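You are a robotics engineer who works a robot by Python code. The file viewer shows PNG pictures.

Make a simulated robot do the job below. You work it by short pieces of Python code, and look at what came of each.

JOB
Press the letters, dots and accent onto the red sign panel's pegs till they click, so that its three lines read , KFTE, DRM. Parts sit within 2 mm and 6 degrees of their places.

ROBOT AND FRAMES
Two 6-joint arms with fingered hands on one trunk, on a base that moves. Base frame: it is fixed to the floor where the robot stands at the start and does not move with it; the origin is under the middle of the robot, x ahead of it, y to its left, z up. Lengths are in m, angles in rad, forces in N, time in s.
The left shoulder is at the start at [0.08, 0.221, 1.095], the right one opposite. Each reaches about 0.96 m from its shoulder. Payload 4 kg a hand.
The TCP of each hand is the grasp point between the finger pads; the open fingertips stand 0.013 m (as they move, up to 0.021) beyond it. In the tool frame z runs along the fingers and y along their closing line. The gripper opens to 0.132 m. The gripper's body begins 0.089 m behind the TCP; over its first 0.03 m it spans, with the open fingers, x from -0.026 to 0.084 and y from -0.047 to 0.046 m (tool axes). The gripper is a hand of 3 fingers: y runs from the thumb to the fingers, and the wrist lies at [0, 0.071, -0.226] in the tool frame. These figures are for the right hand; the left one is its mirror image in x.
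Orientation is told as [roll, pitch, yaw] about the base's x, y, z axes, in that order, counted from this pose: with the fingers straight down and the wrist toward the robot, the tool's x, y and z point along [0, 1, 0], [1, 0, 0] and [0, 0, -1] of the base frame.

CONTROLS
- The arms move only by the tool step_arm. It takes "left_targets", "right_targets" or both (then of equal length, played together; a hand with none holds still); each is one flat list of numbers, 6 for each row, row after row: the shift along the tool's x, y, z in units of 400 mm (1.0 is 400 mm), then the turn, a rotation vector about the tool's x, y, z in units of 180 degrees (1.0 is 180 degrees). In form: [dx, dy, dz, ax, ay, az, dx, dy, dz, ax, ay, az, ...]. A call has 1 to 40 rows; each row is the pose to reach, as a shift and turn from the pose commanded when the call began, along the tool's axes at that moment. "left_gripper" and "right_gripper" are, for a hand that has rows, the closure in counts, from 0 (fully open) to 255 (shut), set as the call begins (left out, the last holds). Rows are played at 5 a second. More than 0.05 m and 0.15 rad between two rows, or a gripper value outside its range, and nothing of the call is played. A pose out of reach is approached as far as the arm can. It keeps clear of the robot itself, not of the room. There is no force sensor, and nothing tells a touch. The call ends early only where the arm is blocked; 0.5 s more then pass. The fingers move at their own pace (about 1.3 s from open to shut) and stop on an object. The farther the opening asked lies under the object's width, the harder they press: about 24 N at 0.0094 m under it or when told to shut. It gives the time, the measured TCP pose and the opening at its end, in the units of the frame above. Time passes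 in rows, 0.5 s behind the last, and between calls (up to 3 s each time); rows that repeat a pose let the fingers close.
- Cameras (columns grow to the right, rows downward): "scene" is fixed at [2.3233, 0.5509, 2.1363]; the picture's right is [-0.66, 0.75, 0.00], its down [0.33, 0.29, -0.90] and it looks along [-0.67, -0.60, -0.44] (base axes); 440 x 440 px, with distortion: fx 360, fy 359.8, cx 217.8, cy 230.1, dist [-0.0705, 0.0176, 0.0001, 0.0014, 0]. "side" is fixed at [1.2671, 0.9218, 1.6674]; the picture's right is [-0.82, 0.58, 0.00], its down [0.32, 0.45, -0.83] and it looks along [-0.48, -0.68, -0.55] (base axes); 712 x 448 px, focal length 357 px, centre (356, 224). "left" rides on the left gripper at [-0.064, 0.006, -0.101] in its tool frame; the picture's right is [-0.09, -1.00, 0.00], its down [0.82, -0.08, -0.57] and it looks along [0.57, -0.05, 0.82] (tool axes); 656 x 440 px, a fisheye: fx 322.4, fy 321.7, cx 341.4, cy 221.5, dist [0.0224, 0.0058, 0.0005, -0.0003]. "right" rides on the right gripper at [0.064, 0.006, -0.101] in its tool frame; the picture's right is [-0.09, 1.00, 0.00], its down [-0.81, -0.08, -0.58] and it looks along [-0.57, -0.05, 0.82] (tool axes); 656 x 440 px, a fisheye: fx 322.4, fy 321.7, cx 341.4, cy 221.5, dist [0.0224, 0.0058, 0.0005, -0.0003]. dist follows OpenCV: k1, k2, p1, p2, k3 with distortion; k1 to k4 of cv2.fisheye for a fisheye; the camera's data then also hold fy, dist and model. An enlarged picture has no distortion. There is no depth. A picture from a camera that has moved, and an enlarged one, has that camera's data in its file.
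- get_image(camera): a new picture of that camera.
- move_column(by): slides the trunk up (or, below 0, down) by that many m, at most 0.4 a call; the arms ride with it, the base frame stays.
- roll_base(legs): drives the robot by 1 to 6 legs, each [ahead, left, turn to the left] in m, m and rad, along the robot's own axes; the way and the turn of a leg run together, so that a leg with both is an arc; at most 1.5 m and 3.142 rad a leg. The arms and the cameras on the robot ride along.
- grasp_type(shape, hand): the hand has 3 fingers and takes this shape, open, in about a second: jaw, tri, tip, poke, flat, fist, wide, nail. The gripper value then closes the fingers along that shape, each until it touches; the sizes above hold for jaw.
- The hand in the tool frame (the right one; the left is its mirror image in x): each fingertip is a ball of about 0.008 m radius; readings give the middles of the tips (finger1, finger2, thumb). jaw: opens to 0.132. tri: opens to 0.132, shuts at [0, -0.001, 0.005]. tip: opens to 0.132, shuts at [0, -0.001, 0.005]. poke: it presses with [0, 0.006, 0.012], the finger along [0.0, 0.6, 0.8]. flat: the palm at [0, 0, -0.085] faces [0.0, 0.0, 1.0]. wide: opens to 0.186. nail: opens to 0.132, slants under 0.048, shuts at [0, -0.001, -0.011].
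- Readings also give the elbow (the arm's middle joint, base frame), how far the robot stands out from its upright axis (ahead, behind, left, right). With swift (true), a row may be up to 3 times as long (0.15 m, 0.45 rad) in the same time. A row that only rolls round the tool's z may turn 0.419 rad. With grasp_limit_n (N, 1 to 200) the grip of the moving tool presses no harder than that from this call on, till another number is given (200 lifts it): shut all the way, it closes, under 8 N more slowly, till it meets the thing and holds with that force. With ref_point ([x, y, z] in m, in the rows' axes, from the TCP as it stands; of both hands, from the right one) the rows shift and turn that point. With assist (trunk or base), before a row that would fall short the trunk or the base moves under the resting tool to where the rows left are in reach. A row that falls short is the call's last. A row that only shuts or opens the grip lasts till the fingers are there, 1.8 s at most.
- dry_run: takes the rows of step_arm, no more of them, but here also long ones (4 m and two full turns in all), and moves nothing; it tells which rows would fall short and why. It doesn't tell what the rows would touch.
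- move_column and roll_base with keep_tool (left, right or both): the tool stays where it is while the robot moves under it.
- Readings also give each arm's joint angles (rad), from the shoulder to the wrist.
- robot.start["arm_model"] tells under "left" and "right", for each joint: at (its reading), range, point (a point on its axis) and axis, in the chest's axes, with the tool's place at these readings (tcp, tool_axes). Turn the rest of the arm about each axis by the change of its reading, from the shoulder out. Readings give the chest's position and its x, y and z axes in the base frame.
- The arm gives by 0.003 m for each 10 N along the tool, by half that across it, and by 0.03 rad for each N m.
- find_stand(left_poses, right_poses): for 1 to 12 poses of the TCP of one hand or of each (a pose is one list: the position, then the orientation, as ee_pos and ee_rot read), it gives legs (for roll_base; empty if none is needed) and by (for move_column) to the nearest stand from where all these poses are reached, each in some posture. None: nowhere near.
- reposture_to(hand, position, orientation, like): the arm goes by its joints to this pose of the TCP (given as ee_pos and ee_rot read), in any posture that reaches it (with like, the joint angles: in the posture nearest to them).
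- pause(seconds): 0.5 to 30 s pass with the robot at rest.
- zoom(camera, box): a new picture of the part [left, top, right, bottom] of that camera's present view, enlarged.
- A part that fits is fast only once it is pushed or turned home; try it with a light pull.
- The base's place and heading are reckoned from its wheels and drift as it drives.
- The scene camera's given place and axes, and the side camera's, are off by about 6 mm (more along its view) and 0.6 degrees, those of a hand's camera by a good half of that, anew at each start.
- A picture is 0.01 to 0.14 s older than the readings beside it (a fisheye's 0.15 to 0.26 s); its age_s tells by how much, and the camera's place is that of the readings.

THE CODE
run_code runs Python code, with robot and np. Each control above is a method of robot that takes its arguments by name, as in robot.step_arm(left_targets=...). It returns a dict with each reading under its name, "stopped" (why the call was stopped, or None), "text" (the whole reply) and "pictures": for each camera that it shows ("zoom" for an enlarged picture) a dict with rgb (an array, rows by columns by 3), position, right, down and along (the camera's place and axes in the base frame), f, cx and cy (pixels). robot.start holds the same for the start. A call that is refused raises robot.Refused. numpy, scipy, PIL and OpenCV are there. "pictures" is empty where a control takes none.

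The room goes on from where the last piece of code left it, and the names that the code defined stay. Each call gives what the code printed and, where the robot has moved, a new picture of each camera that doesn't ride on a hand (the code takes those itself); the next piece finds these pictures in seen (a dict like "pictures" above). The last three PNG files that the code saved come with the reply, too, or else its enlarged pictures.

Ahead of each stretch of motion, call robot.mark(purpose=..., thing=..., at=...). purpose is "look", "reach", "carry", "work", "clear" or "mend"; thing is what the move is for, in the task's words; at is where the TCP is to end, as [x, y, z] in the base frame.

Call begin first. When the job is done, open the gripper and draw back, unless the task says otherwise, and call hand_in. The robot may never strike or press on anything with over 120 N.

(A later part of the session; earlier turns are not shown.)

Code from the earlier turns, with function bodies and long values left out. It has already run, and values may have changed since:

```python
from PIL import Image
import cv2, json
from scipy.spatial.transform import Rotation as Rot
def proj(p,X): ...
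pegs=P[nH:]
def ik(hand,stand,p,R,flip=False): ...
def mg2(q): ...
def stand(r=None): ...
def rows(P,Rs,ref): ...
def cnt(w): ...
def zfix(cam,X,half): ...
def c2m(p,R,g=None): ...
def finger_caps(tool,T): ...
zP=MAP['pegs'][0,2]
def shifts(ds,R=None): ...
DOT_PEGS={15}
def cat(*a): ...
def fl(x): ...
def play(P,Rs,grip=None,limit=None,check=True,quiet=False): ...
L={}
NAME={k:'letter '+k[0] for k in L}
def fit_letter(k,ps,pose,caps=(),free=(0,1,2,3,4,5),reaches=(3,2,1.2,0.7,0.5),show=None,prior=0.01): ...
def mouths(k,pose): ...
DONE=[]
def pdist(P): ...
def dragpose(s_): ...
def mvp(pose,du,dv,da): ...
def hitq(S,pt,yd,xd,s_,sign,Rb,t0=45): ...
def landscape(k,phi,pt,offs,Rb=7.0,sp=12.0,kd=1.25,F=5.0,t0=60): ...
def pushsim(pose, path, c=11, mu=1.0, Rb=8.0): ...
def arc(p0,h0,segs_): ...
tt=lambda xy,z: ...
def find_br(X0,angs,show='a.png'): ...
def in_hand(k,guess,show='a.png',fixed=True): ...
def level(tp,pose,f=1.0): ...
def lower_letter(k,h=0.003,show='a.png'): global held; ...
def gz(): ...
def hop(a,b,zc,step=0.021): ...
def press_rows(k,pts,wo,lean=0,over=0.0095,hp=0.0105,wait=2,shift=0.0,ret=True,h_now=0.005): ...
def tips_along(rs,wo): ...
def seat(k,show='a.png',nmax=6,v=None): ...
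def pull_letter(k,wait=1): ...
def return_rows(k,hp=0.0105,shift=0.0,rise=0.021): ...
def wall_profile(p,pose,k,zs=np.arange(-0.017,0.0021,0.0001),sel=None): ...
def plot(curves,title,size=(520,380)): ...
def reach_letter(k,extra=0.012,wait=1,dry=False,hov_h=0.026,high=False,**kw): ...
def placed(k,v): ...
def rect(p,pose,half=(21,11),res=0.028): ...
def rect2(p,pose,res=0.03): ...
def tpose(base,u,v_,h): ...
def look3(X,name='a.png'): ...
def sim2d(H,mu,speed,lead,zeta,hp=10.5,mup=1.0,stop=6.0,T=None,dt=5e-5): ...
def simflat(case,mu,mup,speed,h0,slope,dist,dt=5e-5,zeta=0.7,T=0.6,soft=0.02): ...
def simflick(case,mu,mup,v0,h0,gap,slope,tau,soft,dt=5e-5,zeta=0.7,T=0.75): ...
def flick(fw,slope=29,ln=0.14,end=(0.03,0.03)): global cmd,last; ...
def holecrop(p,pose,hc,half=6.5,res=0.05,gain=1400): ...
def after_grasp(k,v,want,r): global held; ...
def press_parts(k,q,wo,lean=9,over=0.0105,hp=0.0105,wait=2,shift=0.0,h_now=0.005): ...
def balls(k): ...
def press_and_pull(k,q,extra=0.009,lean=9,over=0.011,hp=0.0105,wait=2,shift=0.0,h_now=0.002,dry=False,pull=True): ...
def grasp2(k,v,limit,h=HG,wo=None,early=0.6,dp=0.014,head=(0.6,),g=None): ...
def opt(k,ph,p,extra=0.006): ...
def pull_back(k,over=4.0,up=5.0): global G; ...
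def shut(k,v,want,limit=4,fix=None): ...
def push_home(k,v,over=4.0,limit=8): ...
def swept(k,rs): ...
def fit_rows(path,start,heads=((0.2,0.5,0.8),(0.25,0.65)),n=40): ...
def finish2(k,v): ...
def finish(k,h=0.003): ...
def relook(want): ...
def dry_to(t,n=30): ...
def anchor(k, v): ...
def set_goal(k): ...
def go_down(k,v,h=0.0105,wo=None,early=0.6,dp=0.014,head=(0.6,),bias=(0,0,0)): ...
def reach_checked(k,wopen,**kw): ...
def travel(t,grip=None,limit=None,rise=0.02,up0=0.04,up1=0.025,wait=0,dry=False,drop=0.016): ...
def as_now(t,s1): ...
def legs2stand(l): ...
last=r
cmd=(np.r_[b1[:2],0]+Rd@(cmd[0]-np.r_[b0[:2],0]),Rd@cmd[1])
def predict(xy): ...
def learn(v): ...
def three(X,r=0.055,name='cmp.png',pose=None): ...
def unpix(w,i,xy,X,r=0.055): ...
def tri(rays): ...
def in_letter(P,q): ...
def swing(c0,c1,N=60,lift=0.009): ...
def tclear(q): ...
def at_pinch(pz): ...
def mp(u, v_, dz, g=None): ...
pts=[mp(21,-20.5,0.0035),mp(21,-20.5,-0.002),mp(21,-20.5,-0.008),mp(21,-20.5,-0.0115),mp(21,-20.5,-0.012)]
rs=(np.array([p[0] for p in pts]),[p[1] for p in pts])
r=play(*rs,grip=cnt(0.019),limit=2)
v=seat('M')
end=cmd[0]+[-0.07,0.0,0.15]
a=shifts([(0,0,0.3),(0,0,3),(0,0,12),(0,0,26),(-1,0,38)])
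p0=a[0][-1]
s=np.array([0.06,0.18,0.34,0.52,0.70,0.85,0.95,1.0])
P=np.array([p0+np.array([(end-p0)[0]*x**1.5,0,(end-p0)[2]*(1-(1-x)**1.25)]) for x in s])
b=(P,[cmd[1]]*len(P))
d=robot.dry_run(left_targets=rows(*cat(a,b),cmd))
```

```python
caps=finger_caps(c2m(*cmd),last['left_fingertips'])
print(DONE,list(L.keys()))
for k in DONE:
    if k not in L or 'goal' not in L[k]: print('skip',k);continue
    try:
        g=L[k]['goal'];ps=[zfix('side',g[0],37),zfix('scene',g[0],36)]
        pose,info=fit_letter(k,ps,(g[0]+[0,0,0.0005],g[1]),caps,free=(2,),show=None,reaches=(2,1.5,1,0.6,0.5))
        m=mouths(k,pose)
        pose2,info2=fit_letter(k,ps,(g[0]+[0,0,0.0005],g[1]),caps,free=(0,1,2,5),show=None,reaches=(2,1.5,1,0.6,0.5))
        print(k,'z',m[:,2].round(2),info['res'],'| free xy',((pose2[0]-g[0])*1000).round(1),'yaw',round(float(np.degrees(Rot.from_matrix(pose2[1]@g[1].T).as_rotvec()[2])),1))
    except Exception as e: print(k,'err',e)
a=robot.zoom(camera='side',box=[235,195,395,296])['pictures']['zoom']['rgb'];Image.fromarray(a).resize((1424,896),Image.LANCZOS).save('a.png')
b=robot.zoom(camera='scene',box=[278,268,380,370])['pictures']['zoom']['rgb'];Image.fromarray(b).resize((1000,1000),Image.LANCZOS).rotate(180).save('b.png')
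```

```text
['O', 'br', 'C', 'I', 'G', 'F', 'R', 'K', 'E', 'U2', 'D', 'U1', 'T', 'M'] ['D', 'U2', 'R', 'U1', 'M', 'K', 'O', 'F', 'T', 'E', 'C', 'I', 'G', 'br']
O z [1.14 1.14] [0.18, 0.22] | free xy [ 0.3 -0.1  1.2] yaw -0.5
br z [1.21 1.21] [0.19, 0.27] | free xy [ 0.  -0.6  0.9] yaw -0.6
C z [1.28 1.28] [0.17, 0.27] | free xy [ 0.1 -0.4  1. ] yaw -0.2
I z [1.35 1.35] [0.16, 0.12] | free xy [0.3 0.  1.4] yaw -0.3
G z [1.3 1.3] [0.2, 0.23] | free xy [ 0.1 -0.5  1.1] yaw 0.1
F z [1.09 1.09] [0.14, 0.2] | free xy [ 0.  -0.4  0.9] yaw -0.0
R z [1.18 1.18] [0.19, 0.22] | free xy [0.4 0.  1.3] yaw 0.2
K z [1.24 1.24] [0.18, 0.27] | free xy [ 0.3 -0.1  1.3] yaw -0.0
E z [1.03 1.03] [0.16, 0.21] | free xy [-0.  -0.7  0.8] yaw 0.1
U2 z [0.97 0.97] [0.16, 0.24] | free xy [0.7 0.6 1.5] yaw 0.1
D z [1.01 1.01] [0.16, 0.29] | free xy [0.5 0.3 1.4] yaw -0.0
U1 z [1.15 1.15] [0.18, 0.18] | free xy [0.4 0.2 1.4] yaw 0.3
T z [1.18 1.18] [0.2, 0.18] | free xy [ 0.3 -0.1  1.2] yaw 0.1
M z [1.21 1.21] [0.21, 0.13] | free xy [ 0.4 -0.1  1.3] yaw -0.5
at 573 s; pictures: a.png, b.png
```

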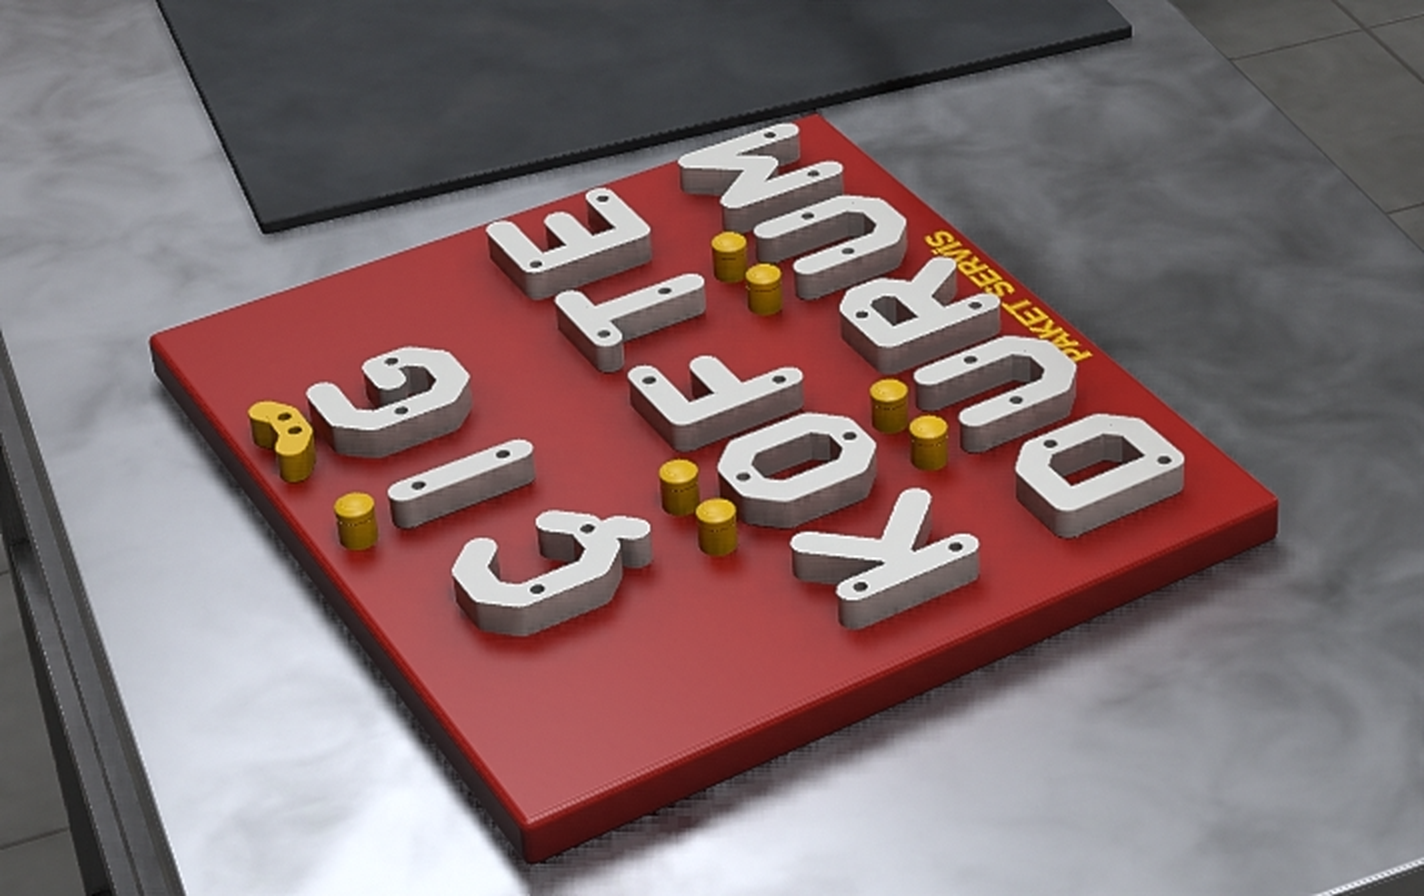

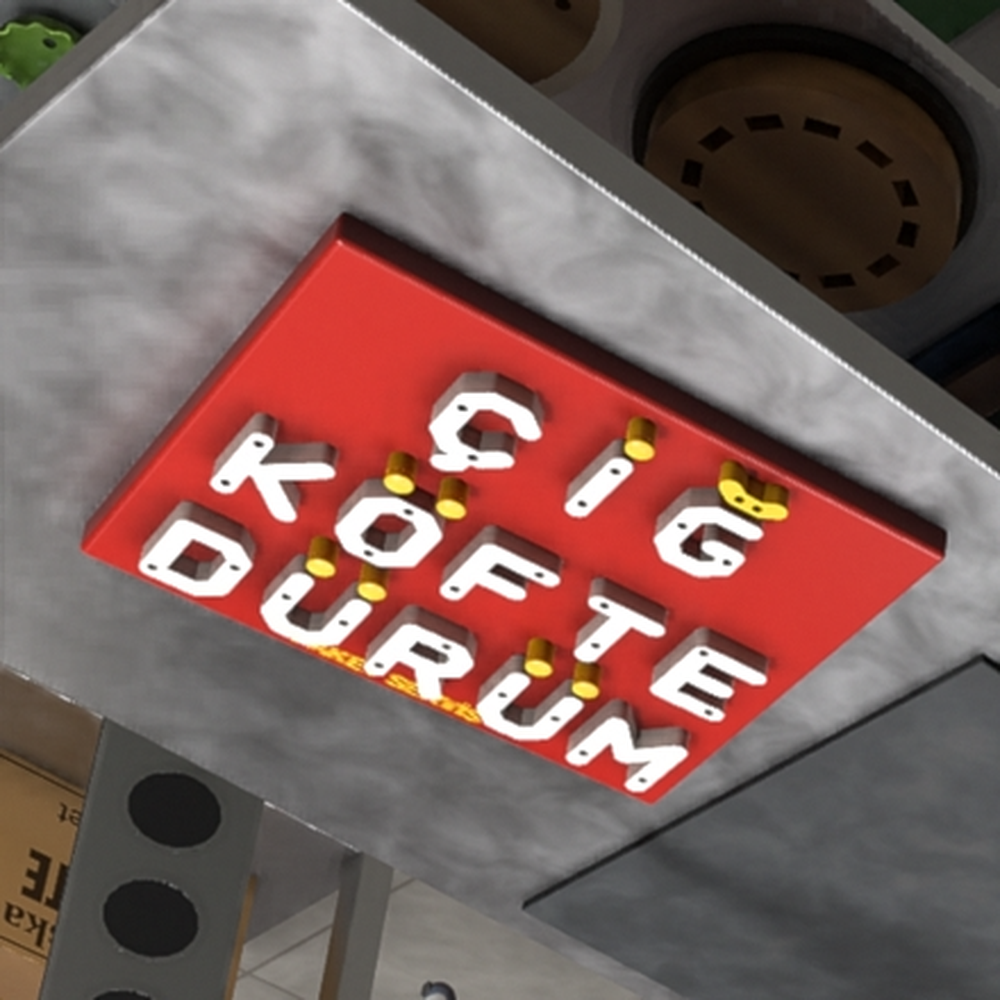

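```python
tiles=[]
for i in DOT_PEGS:
    X=np.r_[pegs[i,:2],zP+0.009];p=zfix('side',X,37)
    u=proj(p,X)[0];rad=0.016*p['f']/np.linalg.norm(p['position']-X);S=400/(2*rad)
    M_=np.array([[S,0,200-S*u[0]],[0,S,200-S*u[1]]]);im=cv2.warpAffine(np.ascontiguousarray(p['rgb']),M_,(400,400),flags=cv2.INTER_CUBIC)
    th=np.linspace(0,2*np.pi,40)
    for z in (zP,zP+0.018):
        q=proj(p,np.c_[X[0]+0.0074*np.cos(th),X[1]+0.0074*np.sin(th),np.full(40,z)])
        for x,y in (q-u)*S+200: cv2.circle(im,(int(round(x)),int(round(y))),1,(0,255,0),-1)
    tiles.append(im)
    c=p['rgb'].astype(float);hs=cv2.cvtColor(np.ascontiguousarray(im),cv2.COLOR_RGB2HSV)
    m=(hs[:,185:215,0]>14)&(hs[:,185:215,0]<35)&(hs[:,185:215,1]>120)
    ys=np.where(m.mean(1)>0.5)[0];ys=ys[(ys>15)&(ys<390)];print(i,ys.min(),ys.max(),round(S*p['f']/np.linalg.norm(p['position']-X)/1000,1),'px/mm')
tiles.append(np.zeros_like(tiles[0]))
Image.fromarray(np.vstack([np.hstack(tiles[:4]),np.hstack(tiles[4:8])])).save('a.png')
```

```text
4 53 334 12.5 px/mm
5 51 331 12.5 px/mm
15 60 331 12.5 px/mm
17 61 334 12.5 px/mm
24 59 332 12.5 px/mm
25 58 332 12.5 px/mm
30 58 335 12.5 px/mm
at 573 s; pictures: a.png
```

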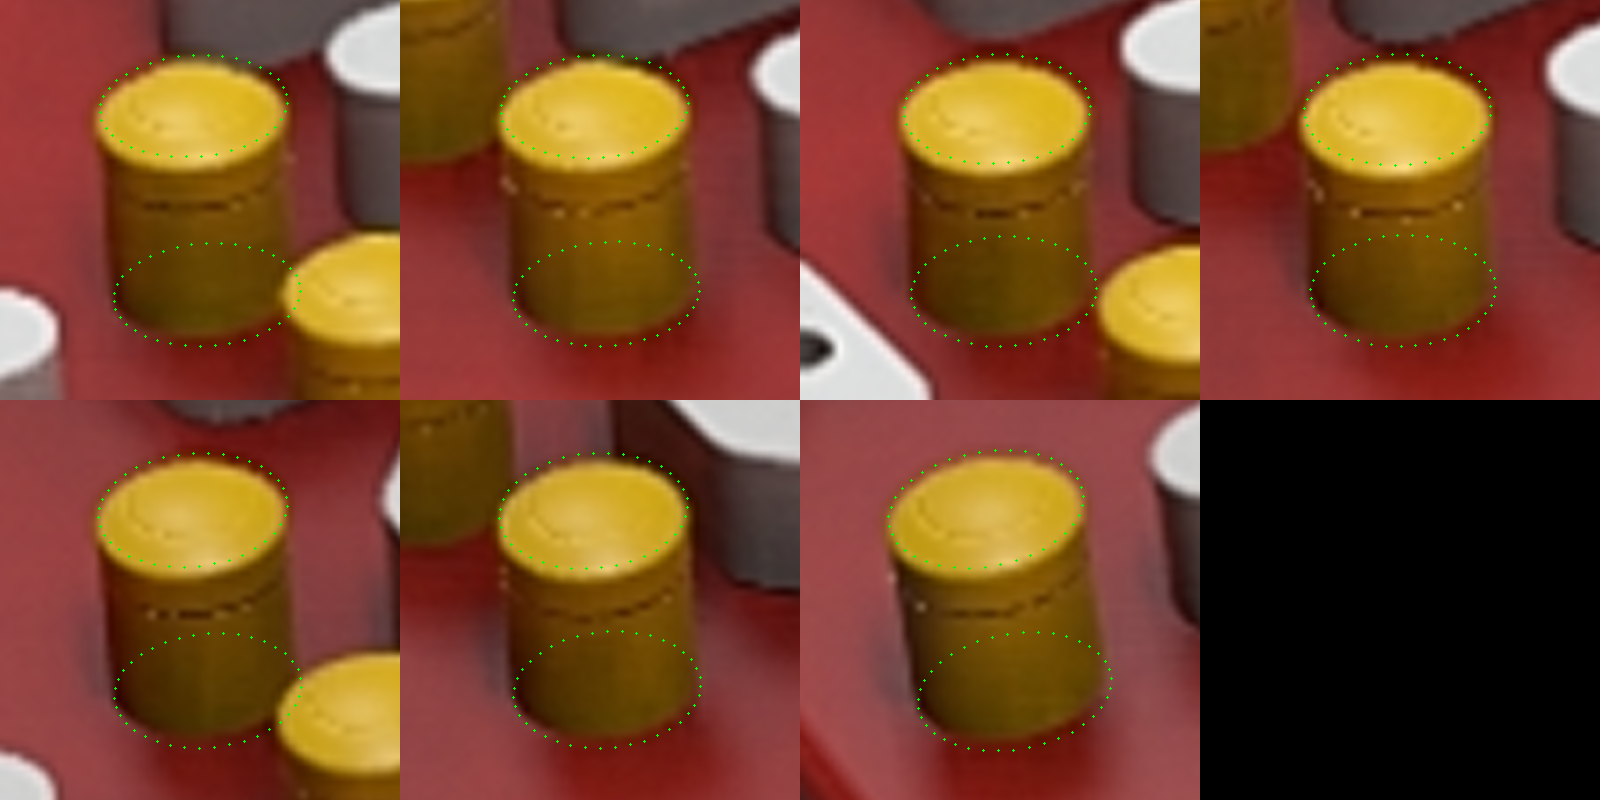

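Request:
hand_in()

```text
Handed in.
```

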